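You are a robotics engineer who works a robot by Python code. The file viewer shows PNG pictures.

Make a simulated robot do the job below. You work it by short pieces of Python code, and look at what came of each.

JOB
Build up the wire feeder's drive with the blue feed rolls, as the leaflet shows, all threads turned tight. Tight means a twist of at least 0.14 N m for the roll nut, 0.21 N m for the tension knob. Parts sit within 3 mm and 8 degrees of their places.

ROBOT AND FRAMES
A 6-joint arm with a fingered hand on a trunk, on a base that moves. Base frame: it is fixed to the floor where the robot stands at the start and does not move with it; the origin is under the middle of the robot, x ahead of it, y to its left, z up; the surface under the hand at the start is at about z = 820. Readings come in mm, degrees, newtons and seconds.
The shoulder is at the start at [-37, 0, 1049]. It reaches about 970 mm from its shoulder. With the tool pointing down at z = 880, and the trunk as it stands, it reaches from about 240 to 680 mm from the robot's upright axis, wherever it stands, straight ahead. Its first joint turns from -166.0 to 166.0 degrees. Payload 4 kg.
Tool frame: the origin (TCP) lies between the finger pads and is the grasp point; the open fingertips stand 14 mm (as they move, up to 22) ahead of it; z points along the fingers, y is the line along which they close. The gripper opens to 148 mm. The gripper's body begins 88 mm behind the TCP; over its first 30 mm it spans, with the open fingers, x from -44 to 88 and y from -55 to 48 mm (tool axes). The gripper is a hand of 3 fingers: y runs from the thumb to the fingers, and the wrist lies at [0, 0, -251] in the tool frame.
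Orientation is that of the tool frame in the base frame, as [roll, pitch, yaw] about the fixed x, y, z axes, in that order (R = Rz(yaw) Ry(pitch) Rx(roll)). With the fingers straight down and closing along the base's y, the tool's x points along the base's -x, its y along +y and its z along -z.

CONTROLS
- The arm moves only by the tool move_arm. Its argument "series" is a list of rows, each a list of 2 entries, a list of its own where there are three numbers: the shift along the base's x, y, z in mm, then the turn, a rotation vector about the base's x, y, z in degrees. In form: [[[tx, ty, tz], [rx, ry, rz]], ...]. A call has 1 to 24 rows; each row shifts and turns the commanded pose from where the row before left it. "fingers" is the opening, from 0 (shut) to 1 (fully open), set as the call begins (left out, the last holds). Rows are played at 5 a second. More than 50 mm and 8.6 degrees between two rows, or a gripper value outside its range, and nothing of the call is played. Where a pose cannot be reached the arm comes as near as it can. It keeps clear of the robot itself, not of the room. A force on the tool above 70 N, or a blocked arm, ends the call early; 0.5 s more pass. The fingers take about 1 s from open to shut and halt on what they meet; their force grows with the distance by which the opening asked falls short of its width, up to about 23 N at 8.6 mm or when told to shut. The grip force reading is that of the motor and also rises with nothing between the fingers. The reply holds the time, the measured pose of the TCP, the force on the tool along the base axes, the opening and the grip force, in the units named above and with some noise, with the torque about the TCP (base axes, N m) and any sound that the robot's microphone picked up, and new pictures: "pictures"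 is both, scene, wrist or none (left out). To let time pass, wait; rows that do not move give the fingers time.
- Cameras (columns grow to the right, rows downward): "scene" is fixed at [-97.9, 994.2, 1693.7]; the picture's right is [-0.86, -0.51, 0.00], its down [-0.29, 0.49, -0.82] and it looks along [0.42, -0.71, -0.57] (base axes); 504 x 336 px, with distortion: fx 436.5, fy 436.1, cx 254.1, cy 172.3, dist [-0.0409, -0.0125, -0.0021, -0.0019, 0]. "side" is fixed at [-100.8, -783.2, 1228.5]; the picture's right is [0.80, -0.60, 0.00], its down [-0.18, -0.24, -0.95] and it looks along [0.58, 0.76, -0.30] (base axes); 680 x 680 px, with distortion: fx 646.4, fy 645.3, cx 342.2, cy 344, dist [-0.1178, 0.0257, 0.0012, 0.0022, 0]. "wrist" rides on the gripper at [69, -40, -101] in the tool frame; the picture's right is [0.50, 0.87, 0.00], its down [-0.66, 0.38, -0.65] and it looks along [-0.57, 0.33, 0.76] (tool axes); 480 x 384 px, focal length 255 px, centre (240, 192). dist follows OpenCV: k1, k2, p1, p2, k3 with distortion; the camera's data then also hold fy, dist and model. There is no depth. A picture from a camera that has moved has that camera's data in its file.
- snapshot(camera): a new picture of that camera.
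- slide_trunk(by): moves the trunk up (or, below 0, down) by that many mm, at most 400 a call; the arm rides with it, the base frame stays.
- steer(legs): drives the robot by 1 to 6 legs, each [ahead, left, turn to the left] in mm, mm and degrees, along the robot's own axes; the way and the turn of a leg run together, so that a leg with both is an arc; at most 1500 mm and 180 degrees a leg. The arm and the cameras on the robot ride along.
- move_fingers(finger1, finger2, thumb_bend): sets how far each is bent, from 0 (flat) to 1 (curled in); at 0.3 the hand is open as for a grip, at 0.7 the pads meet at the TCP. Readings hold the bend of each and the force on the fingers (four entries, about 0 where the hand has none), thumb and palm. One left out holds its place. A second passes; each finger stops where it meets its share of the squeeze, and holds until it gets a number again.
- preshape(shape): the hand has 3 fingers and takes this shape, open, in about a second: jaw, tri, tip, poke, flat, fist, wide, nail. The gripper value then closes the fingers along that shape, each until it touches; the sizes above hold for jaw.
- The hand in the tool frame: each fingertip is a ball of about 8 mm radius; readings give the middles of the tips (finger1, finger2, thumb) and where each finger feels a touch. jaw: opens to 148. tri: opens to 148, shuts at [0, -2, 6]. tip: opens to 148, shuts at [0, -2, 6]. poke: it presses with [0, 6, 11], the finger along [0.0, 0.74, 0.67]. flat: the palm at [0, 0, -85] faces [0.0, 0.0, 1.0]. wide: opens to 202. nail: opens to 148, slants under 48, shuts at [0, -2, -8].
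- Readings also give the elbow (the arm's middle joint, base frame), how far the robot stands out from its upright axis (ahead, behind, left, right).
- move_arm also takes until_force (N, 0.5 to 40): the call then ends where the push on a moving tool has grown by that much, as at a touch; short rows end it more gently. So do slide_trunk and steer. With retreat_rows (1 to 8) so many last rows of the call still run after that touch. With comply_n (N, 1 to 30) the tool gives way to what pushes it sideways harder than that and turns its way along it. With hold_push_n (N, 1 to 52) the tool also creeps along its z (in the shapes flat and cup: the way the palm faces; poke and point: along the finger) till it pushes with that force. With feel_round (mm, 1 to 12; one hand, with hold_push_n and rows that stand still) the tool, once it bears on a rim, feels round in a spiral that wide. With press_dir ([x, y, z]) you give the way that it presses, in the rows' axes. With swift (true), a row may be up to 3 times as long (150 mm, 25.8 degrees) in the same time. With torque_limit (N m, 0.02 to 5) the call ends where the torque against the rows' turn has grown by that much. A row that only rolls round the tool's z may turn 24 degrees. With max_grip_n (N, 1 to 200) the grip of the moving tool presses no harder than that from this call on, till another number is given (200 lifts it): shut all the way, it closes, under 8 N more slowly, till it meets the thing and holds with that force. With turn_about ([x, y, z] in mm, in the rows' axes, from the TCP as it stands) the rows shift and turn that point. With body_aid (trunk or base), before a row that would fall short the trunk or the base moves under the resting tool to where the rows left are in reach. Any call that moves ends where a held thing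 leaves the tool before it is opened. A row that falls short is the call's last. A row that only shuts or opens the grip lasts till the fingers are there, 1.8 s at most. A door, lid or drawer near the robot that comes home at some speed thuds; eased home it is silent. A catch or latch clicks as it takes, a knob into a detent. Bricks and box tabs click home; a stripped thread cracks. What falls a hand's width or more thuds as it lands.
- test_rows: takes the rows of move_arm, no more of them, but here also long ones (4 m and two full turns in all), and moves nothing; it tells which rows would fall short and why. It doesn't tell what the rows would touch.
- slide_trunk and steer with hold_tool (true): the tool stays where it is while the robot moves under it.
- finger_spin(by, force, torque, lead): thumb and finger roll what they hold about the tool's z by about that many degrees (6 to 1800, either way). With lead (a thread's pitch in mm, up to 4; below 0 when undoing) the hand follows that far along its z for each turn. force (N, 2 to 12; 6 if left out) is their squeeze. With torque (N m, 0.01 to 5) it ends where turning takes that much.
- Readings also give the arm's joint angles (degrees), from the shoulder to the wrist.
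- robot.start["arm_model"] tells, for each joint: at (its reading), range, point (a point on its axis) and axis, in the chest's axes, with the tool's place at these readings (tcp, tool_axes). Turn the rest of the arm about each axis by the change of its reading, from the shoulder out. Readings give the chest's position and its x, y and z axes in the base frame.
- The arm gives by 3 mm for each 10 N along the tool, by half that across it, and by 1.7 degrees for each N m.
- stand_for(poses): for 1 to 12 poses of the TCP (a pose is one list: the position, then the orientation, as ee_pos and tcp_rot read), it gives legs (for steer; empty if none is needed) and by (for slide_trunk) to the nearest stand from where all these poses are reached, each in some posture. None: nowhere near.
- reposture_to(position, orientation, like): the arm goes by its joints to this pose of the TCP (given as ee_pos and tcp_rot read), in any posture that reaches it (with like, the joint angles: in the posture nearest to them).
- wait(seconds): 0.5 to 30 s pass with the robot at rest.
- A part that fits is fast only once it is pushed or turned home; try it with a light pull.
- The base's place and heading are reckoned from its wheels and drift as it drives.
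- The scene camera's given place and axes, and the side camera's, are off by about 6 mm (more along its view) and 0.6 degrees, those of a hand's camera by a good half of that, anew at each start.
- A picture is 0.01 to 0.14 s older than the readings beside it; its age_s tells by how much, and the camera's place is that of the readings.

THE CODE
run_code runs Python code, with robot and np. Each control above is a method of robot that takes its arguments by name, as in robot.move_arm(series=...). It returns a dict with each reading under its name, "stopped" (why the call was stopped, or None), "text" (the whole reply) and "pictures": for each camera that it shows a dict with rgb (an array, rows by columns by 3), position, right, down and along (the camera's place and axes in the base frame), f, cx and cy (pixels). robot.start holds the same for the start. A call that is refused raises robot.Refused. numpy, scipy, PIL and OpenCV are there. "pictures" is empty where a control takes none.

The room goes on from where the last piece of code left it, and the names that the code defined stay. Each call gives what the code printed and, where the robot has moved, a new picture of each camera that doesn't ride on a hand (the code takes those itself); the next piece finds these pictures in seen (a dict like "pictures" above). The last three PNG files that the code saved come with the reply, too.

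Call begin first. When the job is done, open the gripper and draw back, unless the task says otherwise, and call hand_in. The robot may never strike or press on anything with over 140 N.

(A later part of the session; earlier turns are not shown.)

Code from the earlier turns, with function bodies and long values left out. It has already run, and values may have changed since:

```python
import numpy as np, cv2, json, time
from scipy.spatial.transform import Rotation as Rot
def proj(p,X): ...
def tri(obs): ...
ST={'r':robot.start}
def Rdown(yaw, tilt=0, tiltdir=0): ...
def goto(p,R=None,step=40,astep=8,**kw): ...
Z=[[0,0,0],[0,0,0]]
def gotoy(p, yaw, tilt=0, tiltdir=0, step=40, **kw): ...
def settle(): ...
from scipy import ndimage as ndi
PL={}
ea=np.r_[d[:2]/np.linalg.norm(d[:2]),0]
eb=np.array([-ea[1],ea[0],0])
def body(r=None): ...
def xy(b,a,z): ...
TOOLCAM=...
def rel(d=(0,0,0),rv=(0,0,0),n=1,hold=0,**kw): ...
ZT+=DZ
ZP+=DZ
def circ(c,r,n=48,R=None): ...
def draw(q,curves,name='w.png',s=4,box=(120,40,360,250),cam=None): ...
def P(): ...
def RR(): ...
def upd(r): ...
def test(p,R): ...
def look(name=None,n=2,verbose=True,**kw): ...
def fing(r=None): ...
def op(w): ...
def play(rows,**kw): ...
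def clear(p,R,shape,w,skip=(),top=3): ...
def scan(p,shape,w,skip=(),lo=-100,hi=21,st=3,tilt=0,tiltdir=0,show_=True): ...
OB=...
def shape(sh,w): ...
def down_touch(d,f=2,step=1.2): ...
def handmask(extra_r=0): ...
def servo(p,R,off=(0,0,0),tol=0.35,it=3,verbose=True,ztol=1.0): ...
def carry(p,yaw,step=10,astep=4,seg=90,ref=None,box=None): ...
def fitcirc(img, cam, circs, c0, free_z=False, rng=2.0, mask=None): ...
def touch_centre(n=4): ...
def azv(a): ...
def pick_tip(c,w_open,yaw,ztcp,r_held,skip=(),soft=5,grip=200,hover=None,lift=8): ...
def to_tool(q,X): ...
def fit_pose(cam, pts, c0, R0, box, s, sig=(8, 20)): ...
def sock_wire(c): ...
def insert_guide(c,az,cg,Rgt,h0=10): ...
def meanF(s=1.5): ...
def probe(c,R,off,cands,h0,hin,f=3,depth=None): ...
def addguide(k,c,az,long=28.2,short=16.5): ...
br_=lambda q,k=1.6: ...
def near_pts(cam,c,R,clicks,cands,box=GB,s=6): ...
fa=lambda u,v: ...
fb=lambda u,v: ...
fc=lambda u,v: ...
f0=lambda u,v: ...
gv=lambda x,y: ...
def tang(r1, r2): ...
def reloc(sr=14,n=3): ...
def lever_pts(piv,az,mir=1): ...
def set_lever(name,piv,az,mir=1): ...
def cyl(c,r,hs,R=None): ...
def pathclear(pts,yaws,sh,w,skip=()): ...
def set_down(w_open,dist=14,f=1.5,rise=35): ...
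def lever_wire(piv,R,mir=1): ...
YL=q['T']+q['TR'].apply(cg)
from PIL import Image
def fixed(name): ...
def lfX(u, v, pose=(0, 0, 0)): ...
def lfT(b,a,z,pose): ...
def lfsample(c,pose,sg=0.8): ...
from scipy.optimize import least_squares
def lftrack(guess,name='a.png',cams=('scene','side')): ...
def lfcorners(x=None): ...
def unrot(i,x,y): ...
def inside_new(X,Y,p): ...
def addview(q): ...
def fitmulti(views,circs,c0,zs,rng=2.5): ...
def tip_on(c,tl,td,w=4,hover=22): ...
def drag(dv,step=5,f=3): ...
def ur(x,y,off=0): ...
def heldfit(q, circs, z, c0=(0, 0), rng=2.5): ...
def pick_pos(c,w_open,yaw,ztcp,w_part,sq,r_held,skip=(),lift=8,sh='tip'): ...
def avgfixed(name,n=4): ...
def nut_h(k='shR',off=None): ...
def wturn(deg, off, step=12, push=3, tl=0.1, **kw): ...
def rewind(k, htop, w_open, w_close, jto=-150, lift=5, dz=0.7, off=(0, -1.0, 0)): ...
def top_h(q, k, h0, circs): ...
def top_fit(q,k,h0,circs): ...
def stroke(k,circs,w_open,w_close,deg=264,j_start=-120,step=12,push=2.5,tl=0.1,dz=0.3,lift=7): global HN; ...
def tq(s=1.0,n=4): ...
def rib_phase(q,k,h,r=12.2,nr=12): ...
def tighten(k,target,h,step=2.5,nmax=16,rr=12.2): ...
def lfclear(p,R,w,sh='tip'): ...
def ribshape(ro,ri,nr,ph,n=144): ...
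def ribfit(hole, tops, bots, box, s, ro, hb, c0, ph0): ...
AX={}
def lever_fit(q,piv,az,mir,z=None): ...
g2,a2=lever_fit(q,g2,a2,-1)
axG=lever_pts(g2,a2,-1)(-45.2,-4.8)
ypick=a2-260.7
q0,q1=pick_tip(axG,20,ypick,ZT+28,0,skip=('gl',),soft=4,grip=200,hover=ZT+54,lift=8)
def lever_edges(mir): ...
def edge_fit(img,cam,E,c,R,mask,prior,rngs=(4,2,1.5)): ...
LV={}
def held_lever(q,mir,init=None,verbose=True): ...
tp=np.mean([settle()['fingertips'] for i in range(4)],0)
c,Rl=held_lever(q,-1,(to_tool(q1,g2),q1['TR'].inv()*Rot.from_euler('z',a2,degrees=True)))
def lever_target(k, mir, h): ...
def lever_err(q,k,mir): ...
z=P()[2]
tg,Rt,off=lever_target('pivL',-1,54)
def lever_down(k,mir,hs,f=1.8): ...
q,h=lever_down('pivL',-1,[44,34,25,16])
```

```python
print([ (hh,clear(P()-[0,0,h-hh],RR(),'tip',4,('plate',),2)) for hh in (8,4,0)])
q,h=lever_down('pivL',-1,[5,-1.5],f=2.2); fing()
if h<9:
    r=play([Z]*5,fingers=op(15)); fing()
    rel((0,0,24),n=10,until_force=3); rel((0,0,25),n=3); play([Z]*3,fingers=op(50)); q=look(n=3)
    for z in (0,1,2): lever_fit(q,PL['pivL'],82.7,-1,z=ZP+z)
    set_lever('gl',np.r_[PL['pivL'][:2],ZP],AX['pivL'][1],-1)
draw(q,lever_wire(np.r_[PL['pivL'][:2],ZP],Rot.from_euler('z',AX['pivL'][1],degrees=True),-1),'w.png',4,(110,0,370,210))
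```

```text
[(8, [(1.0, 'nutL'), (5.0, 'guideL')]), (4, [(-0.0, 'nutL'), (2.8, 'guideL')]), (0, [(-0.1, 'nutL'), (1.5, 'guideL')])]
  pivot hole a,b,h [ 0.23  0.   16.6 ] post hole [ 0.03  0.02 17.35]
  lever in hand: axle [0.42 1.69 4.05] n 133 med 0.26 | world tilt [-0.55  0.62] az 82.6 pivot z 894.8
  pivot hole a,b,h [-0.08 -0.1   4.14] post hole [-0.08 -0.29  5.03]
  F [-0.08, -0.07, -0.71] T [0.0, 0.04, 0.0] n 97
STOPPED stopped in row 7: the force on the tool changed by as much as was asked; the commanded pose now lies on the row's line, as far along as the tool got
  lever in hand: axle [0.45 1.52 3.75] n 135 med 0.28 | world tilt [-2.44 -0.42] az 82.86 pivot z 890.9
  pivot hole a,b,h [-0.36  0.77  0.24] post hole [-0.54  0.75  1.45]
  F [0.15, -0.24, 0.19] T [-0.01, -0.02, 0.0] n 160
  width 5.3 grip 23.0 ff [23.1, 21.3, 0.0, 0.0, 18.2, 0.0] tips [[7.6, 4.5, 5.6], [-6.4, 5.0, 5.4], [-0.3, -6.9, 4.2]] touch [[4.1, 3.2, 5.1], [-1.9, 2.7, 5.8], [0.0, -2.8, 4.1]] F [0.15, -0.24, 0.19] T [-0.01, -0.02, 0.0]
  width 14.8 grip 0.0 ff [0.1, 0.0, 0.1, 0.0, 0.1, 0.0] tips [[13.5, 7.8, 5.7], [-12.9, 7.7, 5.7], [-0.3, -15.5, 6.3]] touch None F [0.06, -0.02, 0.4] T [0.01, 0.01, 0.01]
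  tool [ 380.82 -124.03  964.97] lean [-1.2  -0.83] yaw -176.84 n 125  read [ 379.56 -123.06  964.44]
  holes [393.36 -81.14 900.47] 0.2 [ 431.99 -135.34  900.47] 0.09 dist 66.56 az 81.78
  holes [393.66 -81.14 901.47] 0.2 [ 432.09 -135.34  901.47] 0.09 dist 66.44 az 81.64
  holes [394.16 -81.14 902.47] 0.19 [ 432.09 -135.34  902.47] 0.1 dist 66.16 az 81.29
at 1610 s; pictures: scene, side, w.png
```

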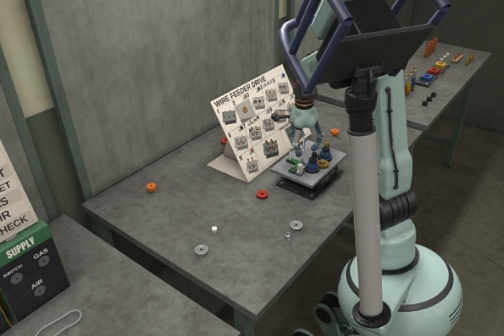

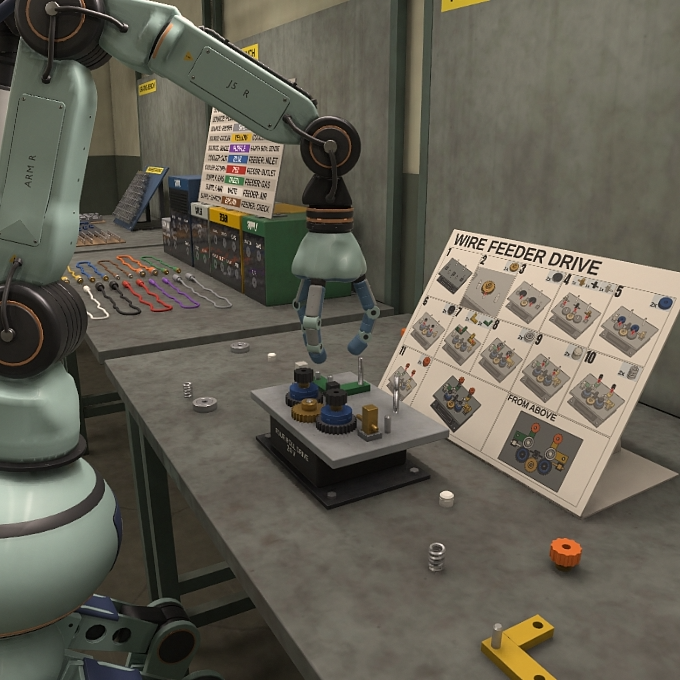

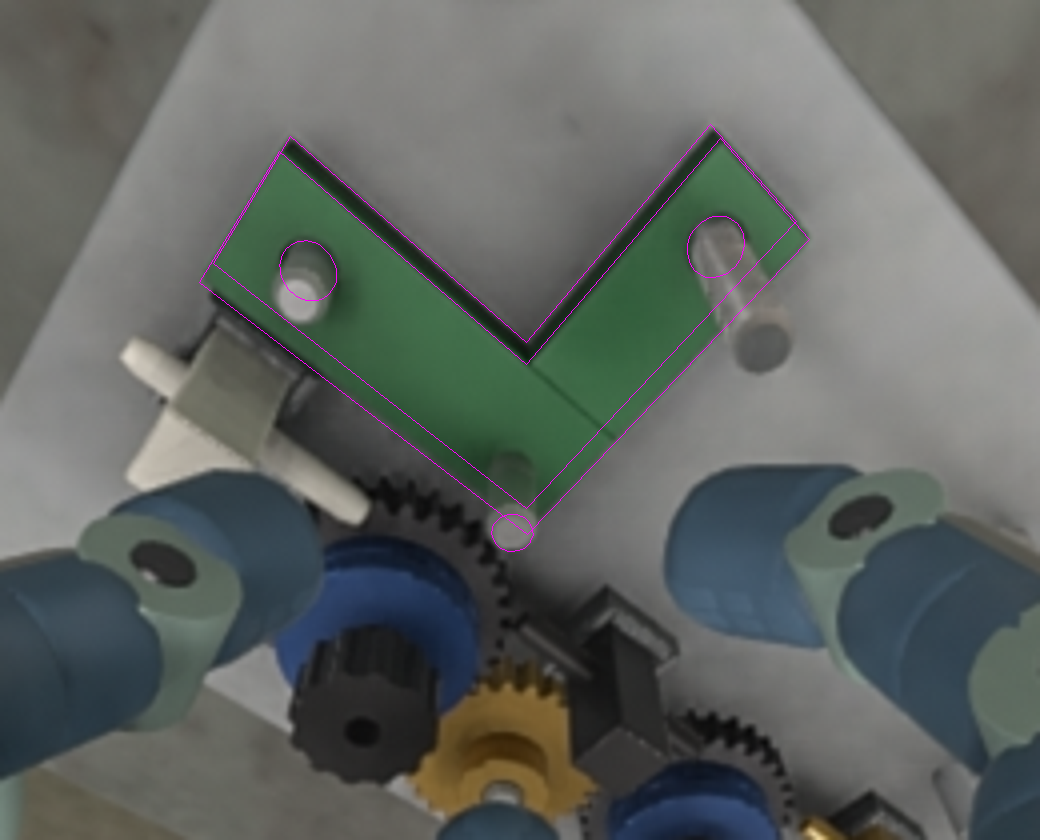

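```python
gotoy(np.r_[P()[:2],ZP+95],-180); shape('tip',22)
yl=np.r_[YL[:2],ZT]; ay=-97.37; axY=lever_pts(yl,ay,1)(-45.2,-4.8)
gotoy(np.r_[axY[:2],ZP+70],-256); gotoy(axY+[0,0,66],-256,step=20); settle(); body(); q=look(n=3)
yl,ay=lever_fit(q,yl,ay,1); axY=lever_pts(yl,ay,1)(-45.2,-4.8)
ypick=ay-(-97.26+256)
q0,q1=pick_tip(axY,20,ypick,ZT+28,0,skip=('yl',),soft=4,grip=200,hover=ZT+54,lift=8)
tp=np.mean([settle()['fingertips'] for i in range(4)],0); tc=touch_centre(); LV['g']=(tp[:,:2].mean(0)+tc[0])/2; print(LV['g'],tc)
q=look(n=3); c,Rl=held_lever(q,1,(to_tool(q1,yl),q1['TR'].inv()*Rot.from_euler('z',ay,degrees=True)))
draw(q,lever_wire(c,Rl,1),'w.png',4,(110,20,370,230),cam=TOOLCAM)
```

```text
{'ee_pos': [259.2, -526.3, 885.9], 'joint angles': [67.3, 43.3, 0.0, 62.8, 10.8, 69.8, 88.9], 'trunk travel left (down, up)': [-149.0, 167.0], 'robot x, y, heading': [91.5, 70.3, -6.5], 'stands out': [322.0, 316.0, 353.0, 654.0], 'chest position': [24.5, 84.6, 1005.8], 'chest axes': [[0.974, -0.1128, -0.1963], [0.1151, 0.9934, 0.0], [0.195, -0.0226, 0.9806]]} None
  tool [ 256.13 -526.66  885.4 ] lean [-0.27 -0.02] yaw 103.71 n 141  read [ 256.02 -526.27  885.94]
  holes [ 255.87 -570.96  830.27] 0.99 [ 304.38 -532.05  830.27] 1.0 dist 62.19 az -97.57
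clear [(87.3, 'knob1'), (89.5, 'spring2'), (191.4, 'cap1')]
  servo err [-0.08  0.19  0.52] rot [ 0.19 -0.15 -0.04] iters 1 n 131 med 0.24
  servo err [-0.01 -0.8   0.14] rot [ 0.28 -0.13 -0.03] iters 2 n 88 med 0.3
  width 5.6 grip 4.2 ff [3.7, 3.8, 0.0, 0.0, 3.2, 0.0] tips [[8.8, 4.6, 6.2], [-7.9, 4.4, 6.2], [0.9, -11.4, 5.2]] touch [[4.5, 1.2, 6.0], [-3.0, 2.1, 5.9], [-0.1, -4.7, 5.0]] F [-0.15, -0.1, 0.22] T [0.0, 0.02, 0.02]
  width 4.9 grip 22.8 ff [20.7, 20.1, 0.0, 0.0, 20.5, 0.0] tips [[7.6, 4.1, 6.6], [-7.2, 3.8, 4.7], [0.0, -8.7, 4.7]] touch [[3.6, 1.8, 5.5], [-2.0, 2.7, 5.4], [-0.1, -3.8, 4.8]] F [0.34, 0.17, 0.12] T [0.01, 0.0, 0.01]
  tool [ 257.1  -524.66  848.04] lean [-0.16 -0.21] yaw 103.71 n 91  read [ 255.73 -523.27  847.34]
  width 4.9 grip 22.9 ff [20.7, 20.2, 0.0, 0.0, 20.6, 0.0] tips [[7.6, 4.1, 6.6], [-7.2, 3.8, 4.7], [0.0, -8.7, 4.7]] touch [[4.0, 1.9, 5.2], [-2.5, 2.6, 4.6], [-0.6, -4.0, 5.1]] F [0.03, 0.25, -0.64] T [0.02, -0.02, -0.02]
[ 0.47 -0.35] (array([ 0.81, -0.43]), 3.7295868109083523, array([4.88, 4.95, 5.08]))
  tool [ 257.16 -524.58  856.06] lean [-0.14 -0.14] yaw 103.72 n 97  read [ 256.93 -521.97  856.84]
  lever in hand: axle [ 0.21 -0.9   7.75] n 105 med 0.31 | world tilt [ 1.48 -0.49] az -96.31 pivot z 825.4
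at 1632 s; pictures: scene, side, w.png
```

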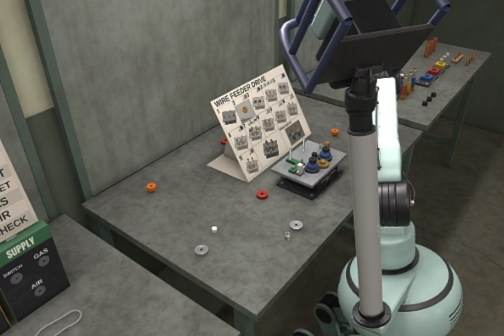

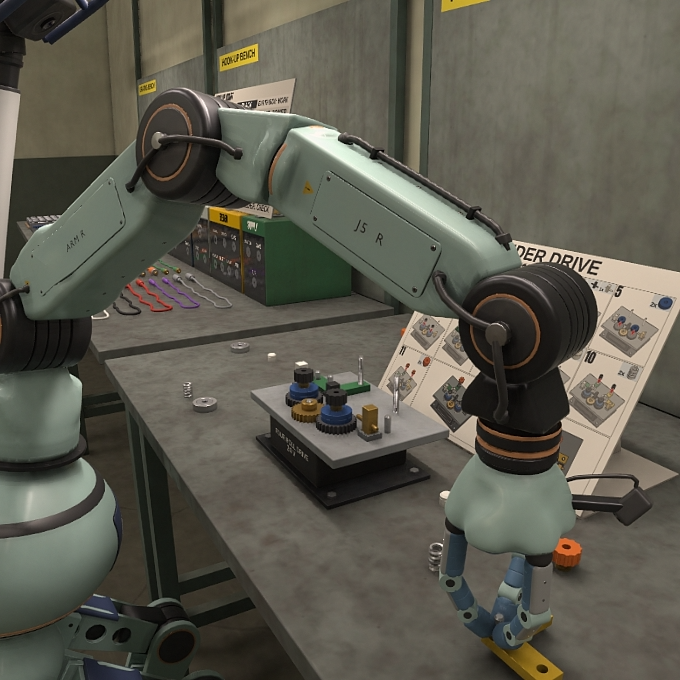

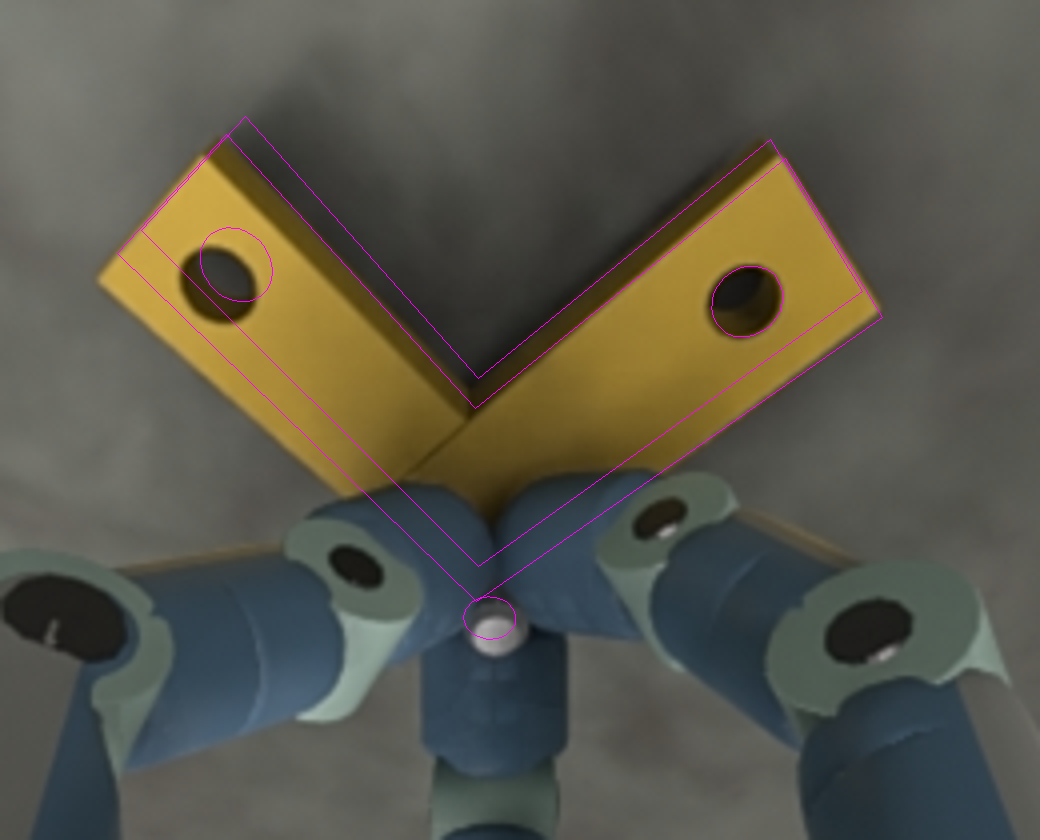

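```python
bx=(110,20,370,230)
c,Rl=fit_pose(TOOLCAM,[((-45,43,9.8),(218,285)),((0,0,9.8),(745,301)),((-54.9,53,9.8),(97,278)),((-34.8,53,9.8),(205,153)),((11.9,11,9.8),(783,157)),((11.9,-12.3,9.8),(880,315)),((-45.2,-4.8,31),(492,636))],c,Rl,bx,4)
LV.update(c=c,R=Rl)
_hl=held_lever
def held_lever(q,mir,init=None,verbose=True):
    c0,R0=init if init is not None else (LV['c'],LV['R']); best=None; ax=np.array([-45.2,-4.8*mir,22.5])
    for dz in (0,-3,3):
        R1=R0*Rot.from_euler('z',dz,degrees=True); c1=c0+R0.apply(ax)-R1.apply(ax)
        c2,R2=_hl(q,mir,(c1,R1),False)
        _,_,n,m=edge_fit(q['rgb'],TOOLCAM,lever_edges(mir),c2,R2,handmask(0),lambda c,R:(c-c2)/0.05,rngs=(1.0,))
        if best is None or n>best[0]: best=(n,c2,R2)
        if n>=128: break
    return _hl(q,mir,best[1:],verbose)
c,Rl=held_lever(q,1)
draw(q,lever_wire(c,Rl,1),'w.png',4,(110,20,370,230),cam=TOOLCAM)
```

```text
fit [ 0.46 -1.79 -2.81  2.95  1.19 -1.29] max px 0.6669397712608713
  lever in hand: axle [ 0.18 -0.44  4.68] n 141 med 0.25 | world tilt [-1.16 -0.69] az -94.55 pivot z 828.4
at 1632 s; pictures: w.png
```

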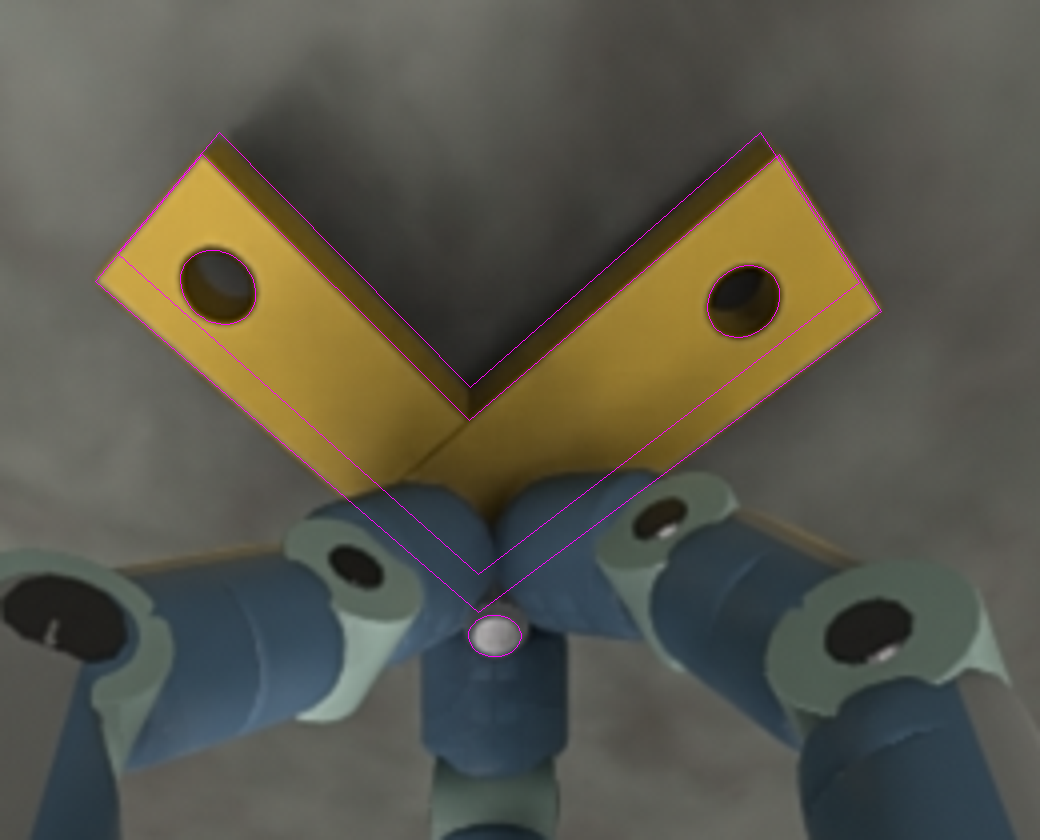

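```python
for k in ('ylm','yls','ylx'): OB.pop(k)
for p,yw in [(np.r_[P()[:2],ZP+88],-256),(AX['pivR'][0]+[0,0,88],-258.5)]:
    carry(p,yw); q=look(verbose=False); held_lever(q,1)
tg,Rt,off=lever_target('pivR',1,54); goto(tg-Rt.apply(off),Rt,step=5,astep=2); q=servo(tg,Rt,off=off); held_lever(q,1); a,b=lever_err(q,'pivR',1)
if max(np.linalg.norm(a[:2]),np.linalg.norm(b[:2]))<0.9: q,h=lever_down('pivR',1,[44,34,25,16])
draw(q,lever_wire(LV['c'],LV['R'],1),'w.png',4,(110,20,370,230),cam=TOOLCAM)
```

```text
at [ 257. -525.  917.] w 5.1 ff 21.0 20.6 20.6
   at [ 257. -524.  979.] w 5.1 ff 21.2 20.6 20.6
  lever in hand: axle [ 0.05 -0.32  4.76] n 141 med 0.25 | world tilt [-2.27 -0.94] az -94.18 pivot z 951.5
   at [ 285. -446.  979.] w 5.3 ff 21.1 20.4 20.7
   at [ 315. -367.  979.] w 5.2 ff 21.0 20.2 20.3
   at [ 343. -289.  979.] w 5.2 ff 21.9 20.8 21.0
   at [ 371. -211.  978.] w 5.2 ff 21.5 20.6 21.2
  lever in hand: axle [-0.04 -0.51  4.78] n 139 med 0.25 | world tilt [-2.24 -0.68] az -96.06 pivot z 950.9
  servo err [-0.43  0.37  0.05] rot [-0.02  0.19  0.26] iters 3 n 136 med 0.2
  lever in hand: axle [-0.06 -0.46  4.77] n 139 med 0.24 | world tilt [-0.3  -0.04] az -97.33 pivot z 944.5
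  pivot hole a,b,h [ 0.2   0.49 53.85] post hole [ 0.24  0.56 54.14]
  pivot hole a,b,h [ 0.2   0.49 53.89] post hole [ 0.25  0.57 54.15]
STOPPED stopped in row 9: the force on the tool changed by as much as was asked; the commanded pose now lies on the row's line, as far along as the tool got
  lever in hand: axle [-0.01 -0.41  4.25] n 141 med 0.25 | world tilt [-2.21  0.54] az -97.63 pivot z 939.1
  pivot hole a,b,h [ 0.08  0.68 48.48] post hole [ 0.34  0.95 49.99]
  F [-1.3, 0.02, 0.58] T [-0.03, -0.04, 0.02] n 135
at 1654 s; pictures: scene, side, w.png
```

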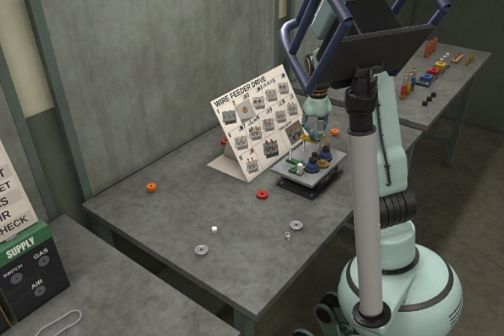

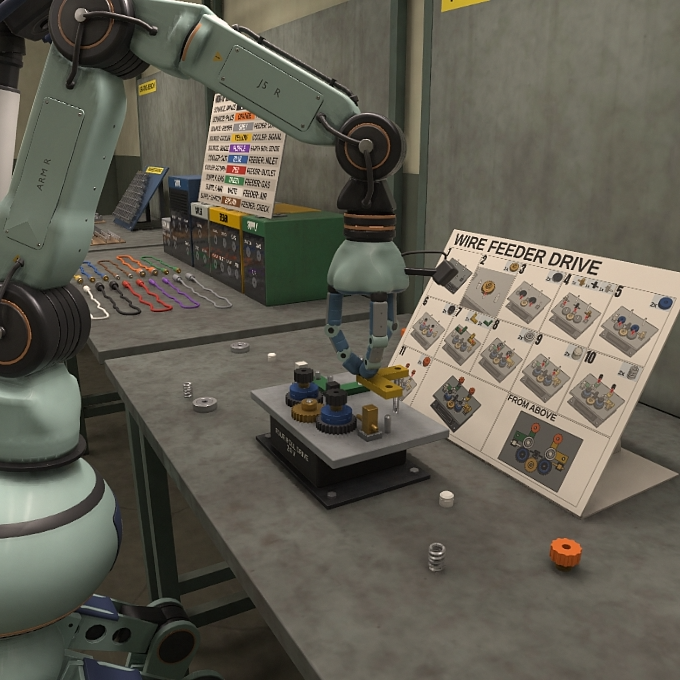

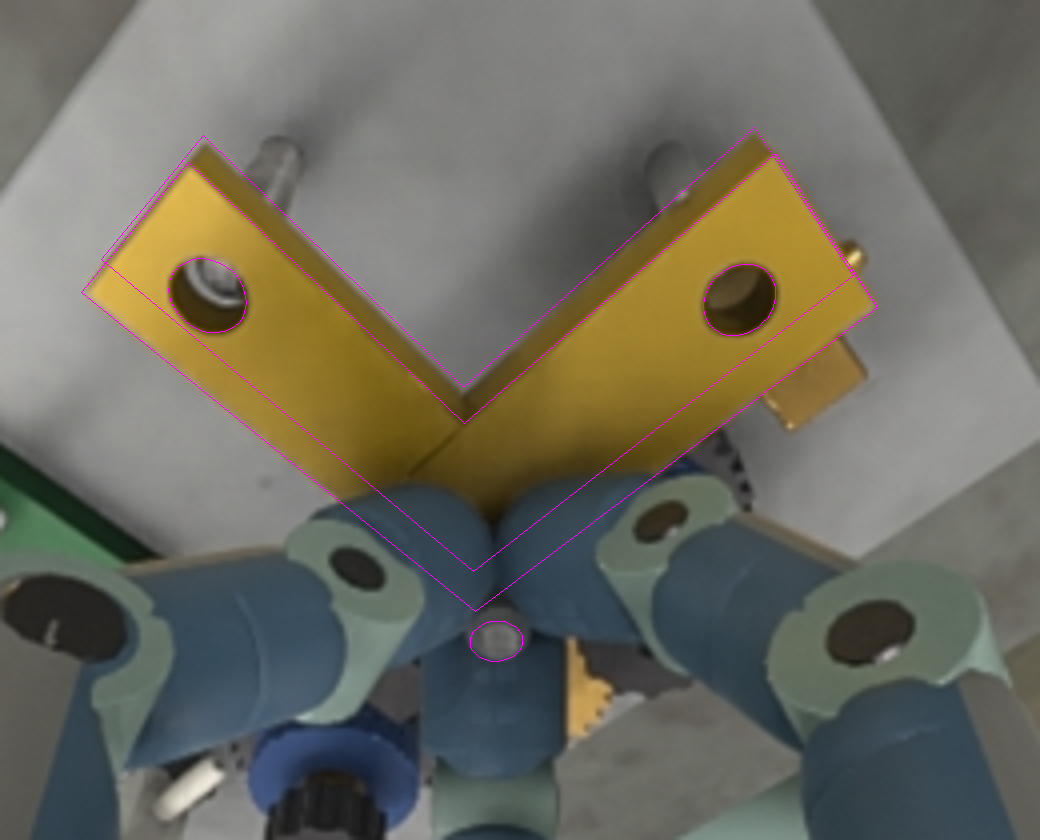

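```python
rel((0,0,3),n=3); q=look(verbose=False); held_lever(q,1)
tg,Rt,off=lever_target('pivR',1,52); q=servo(tg-eb*0.25,Rt,off=off,tol=0.3,it=4); held_lever(q,1); a,b=lever_err(q,'pivR',1)
if max(np.linalg.norm(a[:2]),np.linalg.norm(b[:2]))<0.9: q,h=lever_down('pivR',1,[44,34,25,16])
draw(q,lever_wire(LV['c'],LV['R'],1),'w.png',4,(110,20,370,230),cam=TOOLCAM)
```

```text
lever in hand: axle [-0.09 -0.44  4.74] n 139 med 0.25 | world tilt [-0.93  0.09] az -96.94 pivot z 941.1
  servo err [-0.16 -0.05 -0.24] rot [-0.09  0.27  0.21] iters 1 n 128 med 0.18
  lever in hand: axle [-0.1  -0.43  4.78] n 139 med 0.24 | world tilt [-0.23 -0.03] az -97.43 pivot z 942.8
  pivot hole a,b,h [-0.13 -0.18 52.1 ] post hole [-0.01 -0.04 52.32]
  pivot hole a,b,h [-0.11 -0.15 52.17] post hole [-0.01 -0.02 52.32]
  lever in hand: axle [-0.16 -0.37  4.91] n 138 med 0.23 | world tilt [-0.14  0.09] az -97.18 pivot z 935.2
  pivot hole a,b,h [-0.1  -0.06 44.56] post hole [-0.17 -0.11 44.62]
  F [-0.11, -0.4, -0.72] T [-0.01, 0.03, 0.0] n 122
  servo err [ 0.07 -0.14 -0.59] rot [ 0.09  0.14 -0.08] iters 0 n 122 med 0.15
  pivot hole a,b,h [-0.11 -0.05 44.56] post hole [-0.15 -0.07 44.71]
  lever in hand: axle [-0.01 -0.66  4.13] n 139 med 0.25 | world tilt [ 1.2  -0.13] az -96.99 pivot z 924.4
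  pivot hole a,b,h [-0.09  0.21 33.7 ] post hole [-0.3   0.01 32.78]
  F [-0.42, 0.12, -0.54] T [0.04, 0.0, -0.02] n 130
  servo err [ 0.74  0.16 -0.17] rot [0.21 0.13 0.23] iters 2 n 129 med 0.17
  pivot hole a,b,h [ 0.04 -0.78 33.77] post hole [ 0.29 -0.5  34.3 ]
  lever in hand: axle [ 0.02 -0.98  3.56] n 133 med 0.26 | world tilt [0.13 0.21] az -97.36 pivot z 916.3
  pivot hole a,b,h [-0.35 -0.93 25.65] post hole [-0.28 -0.83 25.4 ]
  F [0.19, -0.08, -0.71] T [0.04, -0.03, -0.03] n 109
  servo err [-0.02  0.02  0.79] rot [ 0.19 -0.17  0.08] iters 2 n 113 med 0.16
  pivot hole a,b,h [-0.05  0.09 23.6 ] post hole [-0.18 -0.04 24.12]
  lever in hand: axle [-0.02 -0.39  4.43] n 135 med 0.26 | world tilt [-2.03 -0.  ] az -97.25 pivot z 906.4
  pivot hole a,b,h [ 0.31  0.33 15.69] post hole [ 0.3   0.31 17.4 ]
  F [-0.02, 0.16, -0.91] T [0.01, 0.0, -0.03] n 106
at 1671 s; pictures: scene, side, w.png
```

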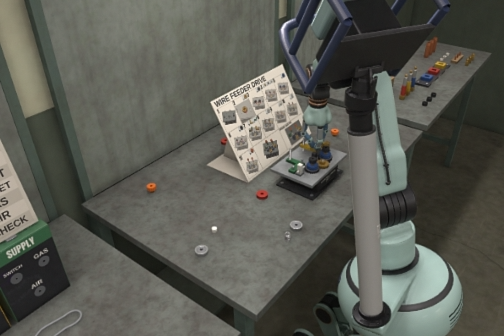

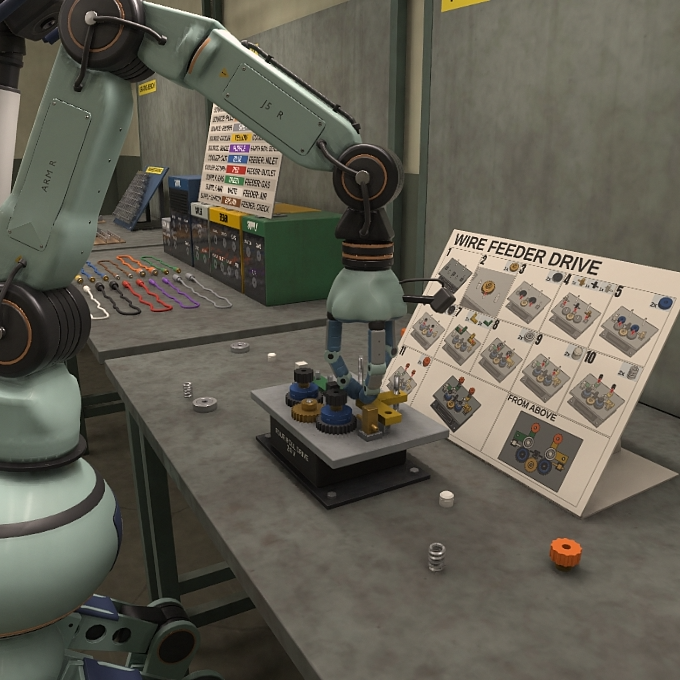

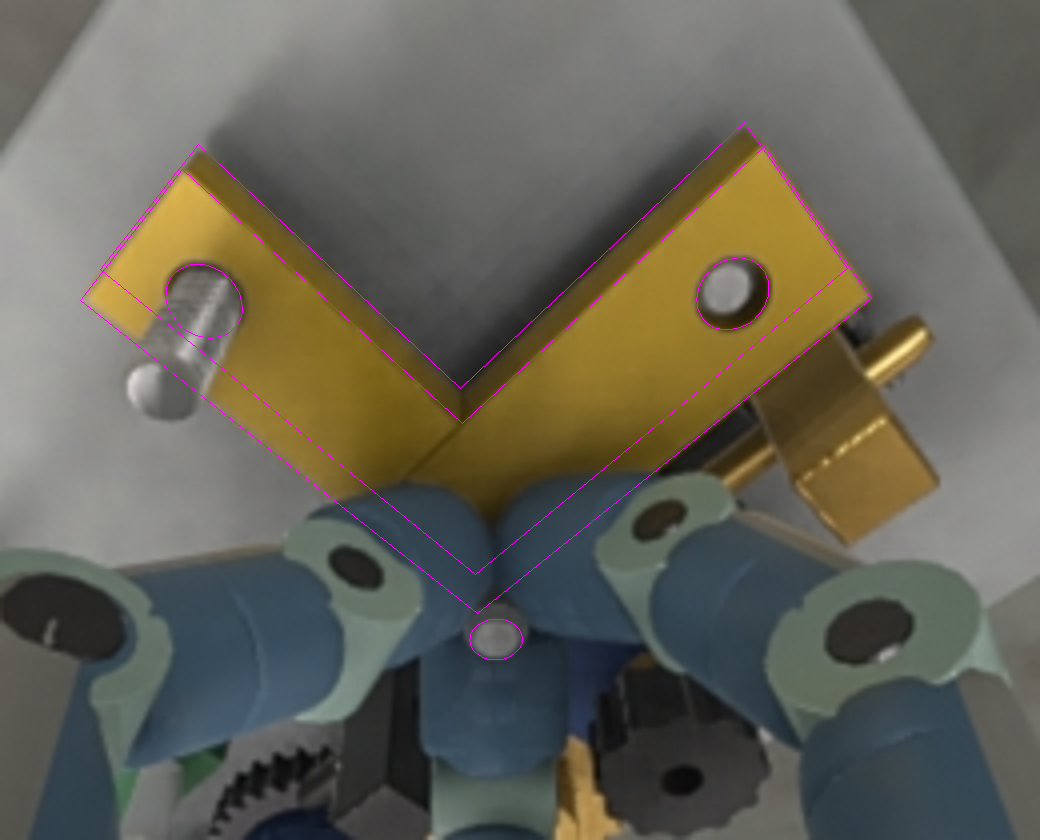

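```python
q,h=lever_down('pivR',1,[6,-1.5],f=2.2); fing()
if h<9:
    r=play([Z]*5,fingers=op(15)); fing()
    rel((0,0,24),n=10,until_force=3); rel((0,0,25),n=3); play([Z]*3,fingers=op(50)); q=look(n=3)
    set_lever('yl',np.r_[PL['pivR'][:2],ZP],AX['pivR'][1],1)
    E=lever_edges(1); E=E[E[:,6]==0]
    c,Rw,n,m=edge_fit(q['rgb'],q,E,np.r_[PL['pivR'][:2],ZP],Rot.from_euler('z',AX['pivR'][1],degrees=True),handmask(0),lambda c,R:(c[:2]-PL['pivR'][:2])/0.7,rngs=(2.5,1.5))
    print(c-np.r_[PL['pivR'][:2],ZP],Rw.as_euler('xyz',degrees=True),n,m)
draw(q,lever_wire(np.r_[PL['pivR'][:2],ZP],Rot.from_euler('z',AX['pivR'][1],degrees=True),1),'w.png',4,(110,0,370,210))
```

```text
pivot hole a,b,h [ 0.3   0.31 15.66] post hole [ 0.32  0.32 17.35]
  lever in hand: axle [-0.07 -0.45  4.66] n 130 med 0.25 | world tilt [-1.22 -0.26] az -97.46 pivot z 894.6
  pivot hole a,b,h [-0.21 -0.07  3.95] post hole [-0.06  0.09  5.15]
  F [-0.05, -0.25, -0.6] T [0.02, 0.06, 0.0] n 81
  lever in hand: axle [ 0.04 -0.34  4.29] n 137 med 0.24 | world tilt [-1.4   0.52] az -97.12 pivot z 890.2
  pivot hole a,b,h [ 0.07  0.1  -0.48] post hole [-0.05 -0.01  0.34]
  F [-0.08, 0.45, 2.83] T [0.03, 0.03, -0.01] n 80
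  width 5.2 grip 23.7 ff [22.1, 21.8, 0.1, 0.0, 21.6, 0.0] tips [[8.3, 4.2, 5.4], [-7.2, 3.8, 4.7], [-0.6, -9.1, 4.7]] touch [[3.5, 1.9, 4.5], [-3.1, 2.4, 5.5], [0.4, -4.2, 5.5]] F [-0.08, 0.45, 2.83] T [0.03, 0.03, -0.01]
  width 16.2 grip 0.1 ff [0.1, 0.0, 0.1, 0.1, 0.1, 0.0] tips [[13.8, 7.4, 6.0], [-13.0, 7.1, 5.8], [-0.3, -13.1, 5.6]] touch None F [0.08, 0.24, 0.88] T [0.04, -0.01, 0.01]
  tool [ 370.81 -210.06  964.96] lean [-1.27 -0.97] yaw 99.35 n 112  read [ 370.26 -209.43  964.24]
[ 0.07  0.03 -0.55] [  1.42  -0.64 -97.13] 120 0.03845918624680354
at 1683 s; pictures: scene, side, w.png
```

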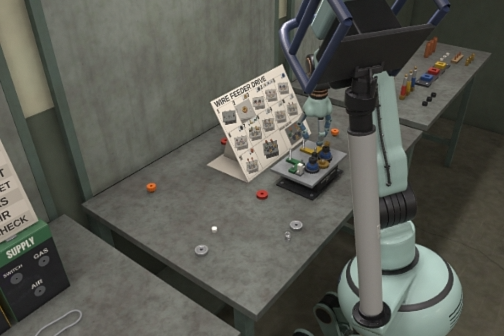

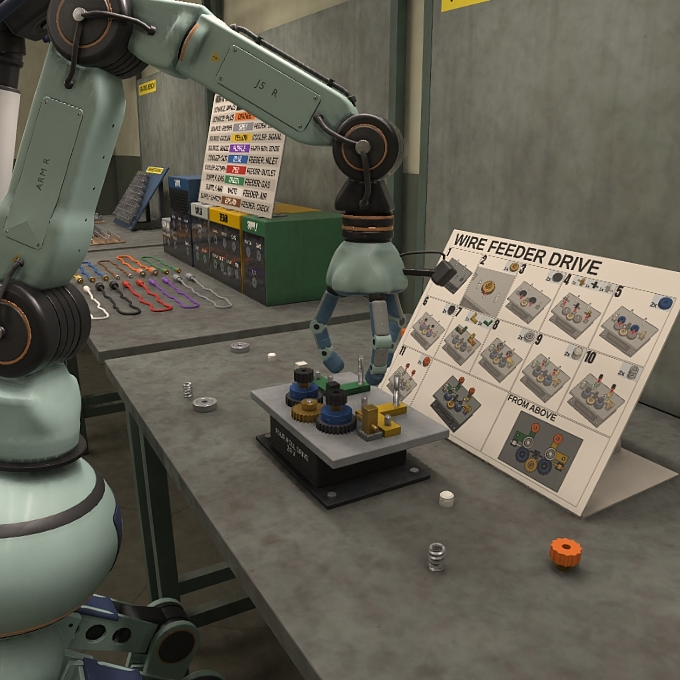

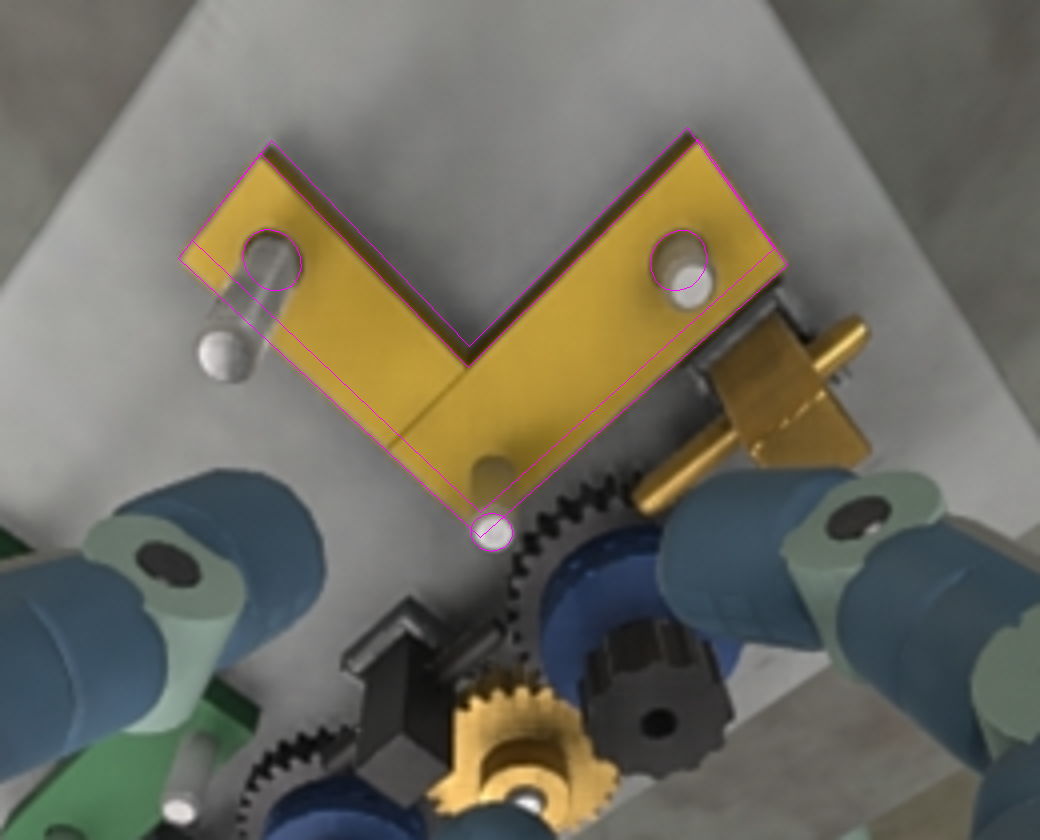

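```python
vs=[q]; shape('tip',100)
for p,yw in [(AX['pivR'][0]+[0,0,82],-157),(AX['pivL'][0]+[0,0,82],-157),(AX['pivL'][0]+[0,0,82],-97),(AX['pivR'][0]+[0,0,82],-97)]:
    gotoy(p,yw); settle(); vs.append(look(n=3))
for k in ('pivL','pivR'):
    obs=[]
    for v in vs:
        c0=AX[k][0]+[0,0,30.5]; u=proj(v,[c0])[0]
        if not(30<u[0]<450 and 20<u[1]<330) or v['mask'][int(u[1]),int(u[0])]==0 or np.linalg.norm(v['position']-c0)>230: continue
        c,s=fitcirc(v['rgb'],v,[(0,3.0,0,0,360)],c0,rng=1.5); print(k,c-c0,round(s,2)); obs.append((v,*proj(v,[c])[0]))
    X,e=tri(obs); print(k,X-AX[k][0],e); PL['ax'+k[-1]]=X
im=Image.new('RGB',(1600,800))
for i,v in enumerate(vs[1:]):
    for j,k in enumerate(('axL','axR')):
        u=proj(v,[PL[k]])[0].round().astype(int); im.paste(draw(v,[circ(PL[k],3.2)],None,10,(u[0]-20,u[1]-24,u[0]+20,u[1]+16)),(400*i,400*j))
im.save('w.png')
```

```text
tool [ 370.95 -211.81  972.08] lean [-0.12  0.08] yaw -156.7 n 205  read [ 369.16 -211.63  971.74]
  tool [ 381.49 -126.09  972.83] lean [0.26 0.1 ] yaw -157.23 n 148  read [ 380.16 -124.36  972.64]
  tool [ 381.74 -125.72  972.97] lean [ 0.05 -0.09] yaw -96.92 n 129  read [ 380.16 -124.36  972.74]
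  tool [ 371.95 -210.36  972.65] lean [ 0.06 -0.12] yaw -96.95 n 175  read [ 369.56 -209.83  972.44]
pivL [-0.2  1.7  0. ] 0.8
pivL [0.1 0.1 0. ] 0.73
pivL [0.5 0.3 0. ] 0.9
pivL [ 0.28  0.63 31.53] [0.19, 0.2, 0.15]
pivR [-0.6  0.1  0. ] 0.83
pivR [-0.2 -0.9  0. ] 0.71
pivR [-0.4 -1.2  0. ] 0.72
pivR [ 0.  -1.1  0. ] 0.74
pivR [ 0.1 -0.8  0. ] 0.87
pivR [-0.08 -0.37 31.4 ] [0.22, 0.24, 0.02, 0.13, 0.02]
at 1695 s; pictures: scene, side, w.png
```

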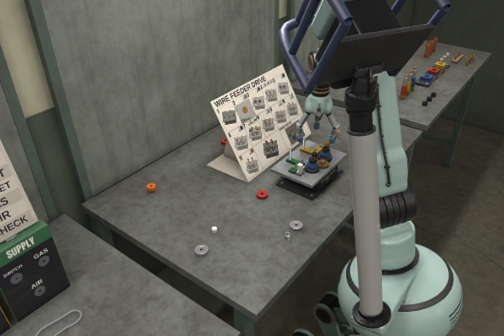

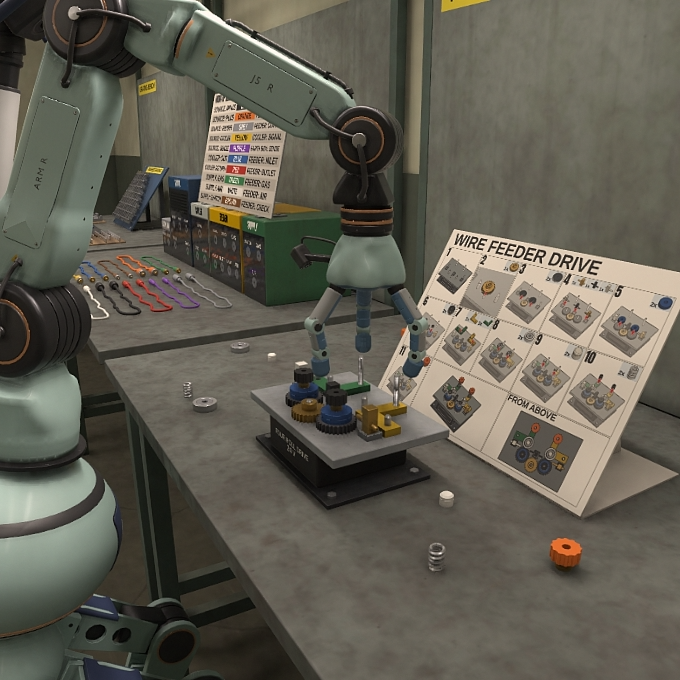

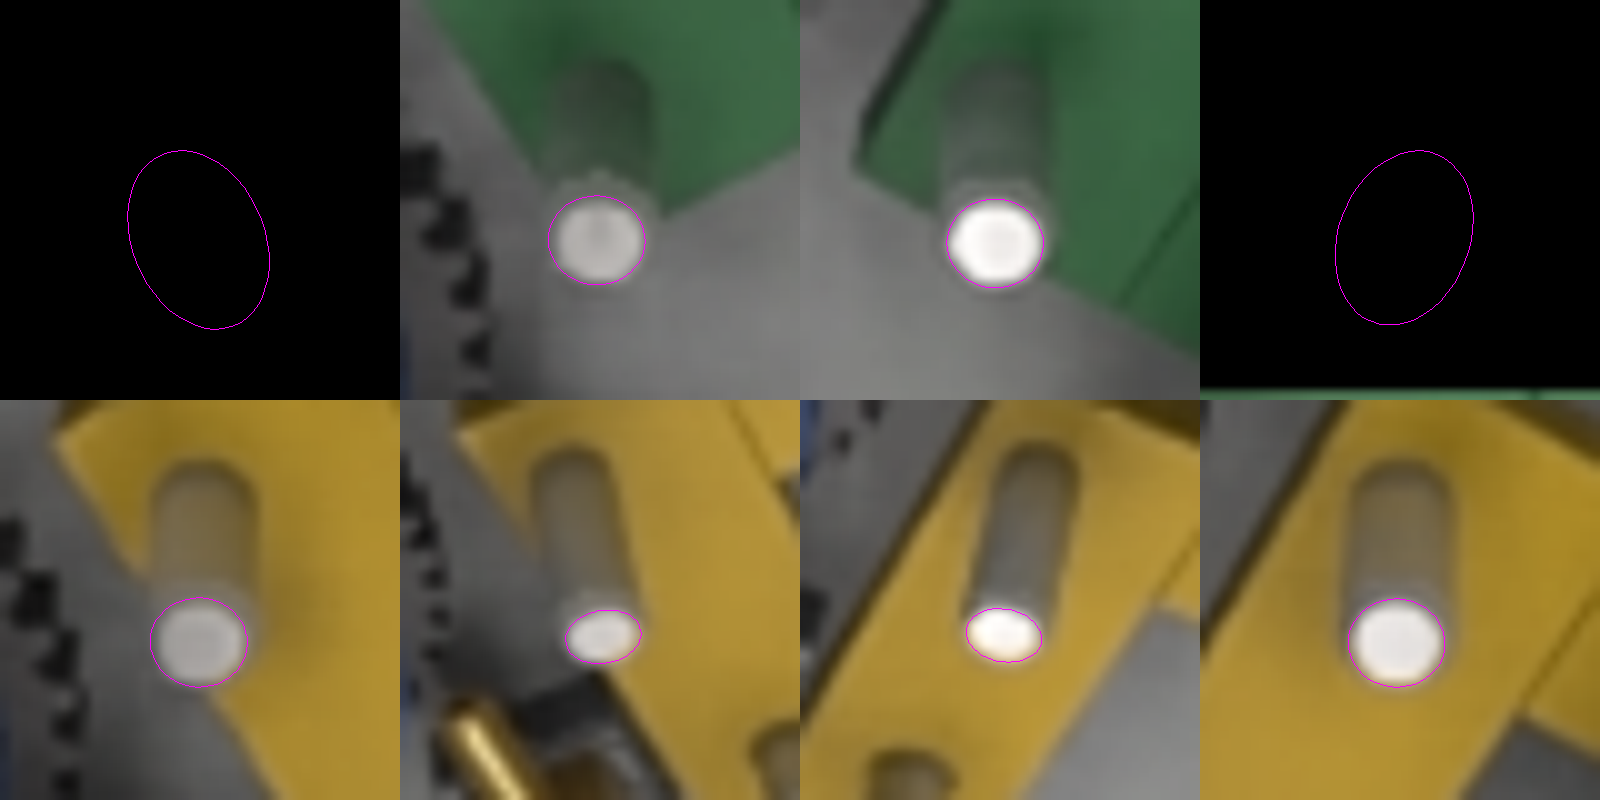

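```python
for k in ('axL','axR'):
    for h in (24,20,16,12):
        for w in (32,42):
            yb=scan(np.r_[PL[k][:2],ZP+h],'nail',w,skip=('plate','glx','ylx'),lo=-120,hi=0,st=2,show_=False); print(k,h,w,yb,clear(np.r_[PL[k][:2],ZP+h],Rdown(yb),'nail',w,('plate','glx','ylx')))
BE2=np.array([481.3,315.5]); BE1=np.array([295.8,89.])
print(test(np.r_[BE1,ZT+2],Rdown(-58))[:150]); print(test(np.r_[295.5,150,ZT+20],Rdown(-58))[:150])
gotoy(np.r_[P()[:2],ZP+95],-97); gotoy(np.r_[BE2,ZP+60],-120); shape('tip',70); gotoy(np.r_[BE2,ZT+48],-120,step=20); settle(); va=look(n=3)
gotoy(np.r_[BE2,ZT+48],-40); settle(); vb=look(n=3)
im=Image.new('RGB',(1400,700)); [im.paste(draw(v,[],None,7,(190,50,290,150)),(700*i,0)) for i,v in enumerate((va,vb))]; im.save('w.png')
```

```text
axL 24 32 -12 [(-0.2, 'guideC'), (-0.1, 'nutL'), (3.5, 'rollL')]
axL 24 42 -12 [(-0.3, 'guideC'), (0.6, 'nutL'), (2.9, 'rollL')]
axL 20 32 -10 [(-1.3, 'nutL'), (-0.3, 'rollL'), (-0.1, 'guideC')]
axL 20 42 -10 [(-1.1, 'rollL'), (-0.7, 'nutL'), (-0.1, 'guideC')]
axL 16 32 -62 [(-2.9, 'rollL'), (-2.1, 'guideL'), (-1.9, 'tubeC')]
axL 16 42 -62 [(-3.9, 'rollL'), (-3.5, 'tubeC'), (-2.5, 'guideL')]
axL 12 32 -62 [(-5.1, 'rollL'), (-5.1, 'tubeC'), (-2.1, 'guideL')]
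axL 12 42 -62 [(-6.3, 'tubeC'), (-5.4, 'rollL'), (-2.5, 'guideL')]
axR 24 32 -62 [(-0.3, 'guideC'), (-0.3, 'nutR'), (3.4, 'rollR')]
axR 24 42 -12 [(-0.4, 'guideR'), (0.1, 'nutR'), (2.8, 'rollR')]
axR 20 32 -64 [(-1.5, 'nutR'), (-0.5, 'rollR'), (-0.3, 'guideC')]
axR 20 42 -64 [(-1.2, 'rollR'), (-0.9, 'nutR'), (-0.3, 'guideC')]
axR 16 32 -12 [(-2.9, 'rollR'), (-2.2, 'tubeC'), (-2.0, 'guideR')]
axR 16 42 -62 [(-3.9, 'tubeR'), (-3.7, 'rollR'), (-2.5, 'guideC')]
axR 12 32 -12 [(-5.3, 'tubeC'), (-5.1, 'rollR'), (-2.0, 'guideR')]
axR 12 42 -10 [(-6.5, 'rollR'), (-5.7, 'tubeC'), (-3.2, 'pivR')]
would fall short: row 1 (row 1: joint 3 at its end (1 is at the shoulder); short by 62.0 mm and 7.0 degrees; the last pose is in reach with the trunk 
would fall short: row 1 (row 1: joint 3 at its end (1 is at the shoulder); short by 62.0 mm and 6.0 degrees; the last pose is in reach with the trunk 
  tool [483.18 313.76 868.23] lean [0.1  0.16] yaw -119.97 n 477  read [480.99 313.21 867.94]
  tool [481.26 316.07 868.23] lean [-0.   -0.19] yaw -40.0 n 390  read [479.4  317.11 867.44]
at 1706 s; pictures: scene, side, w.png
```

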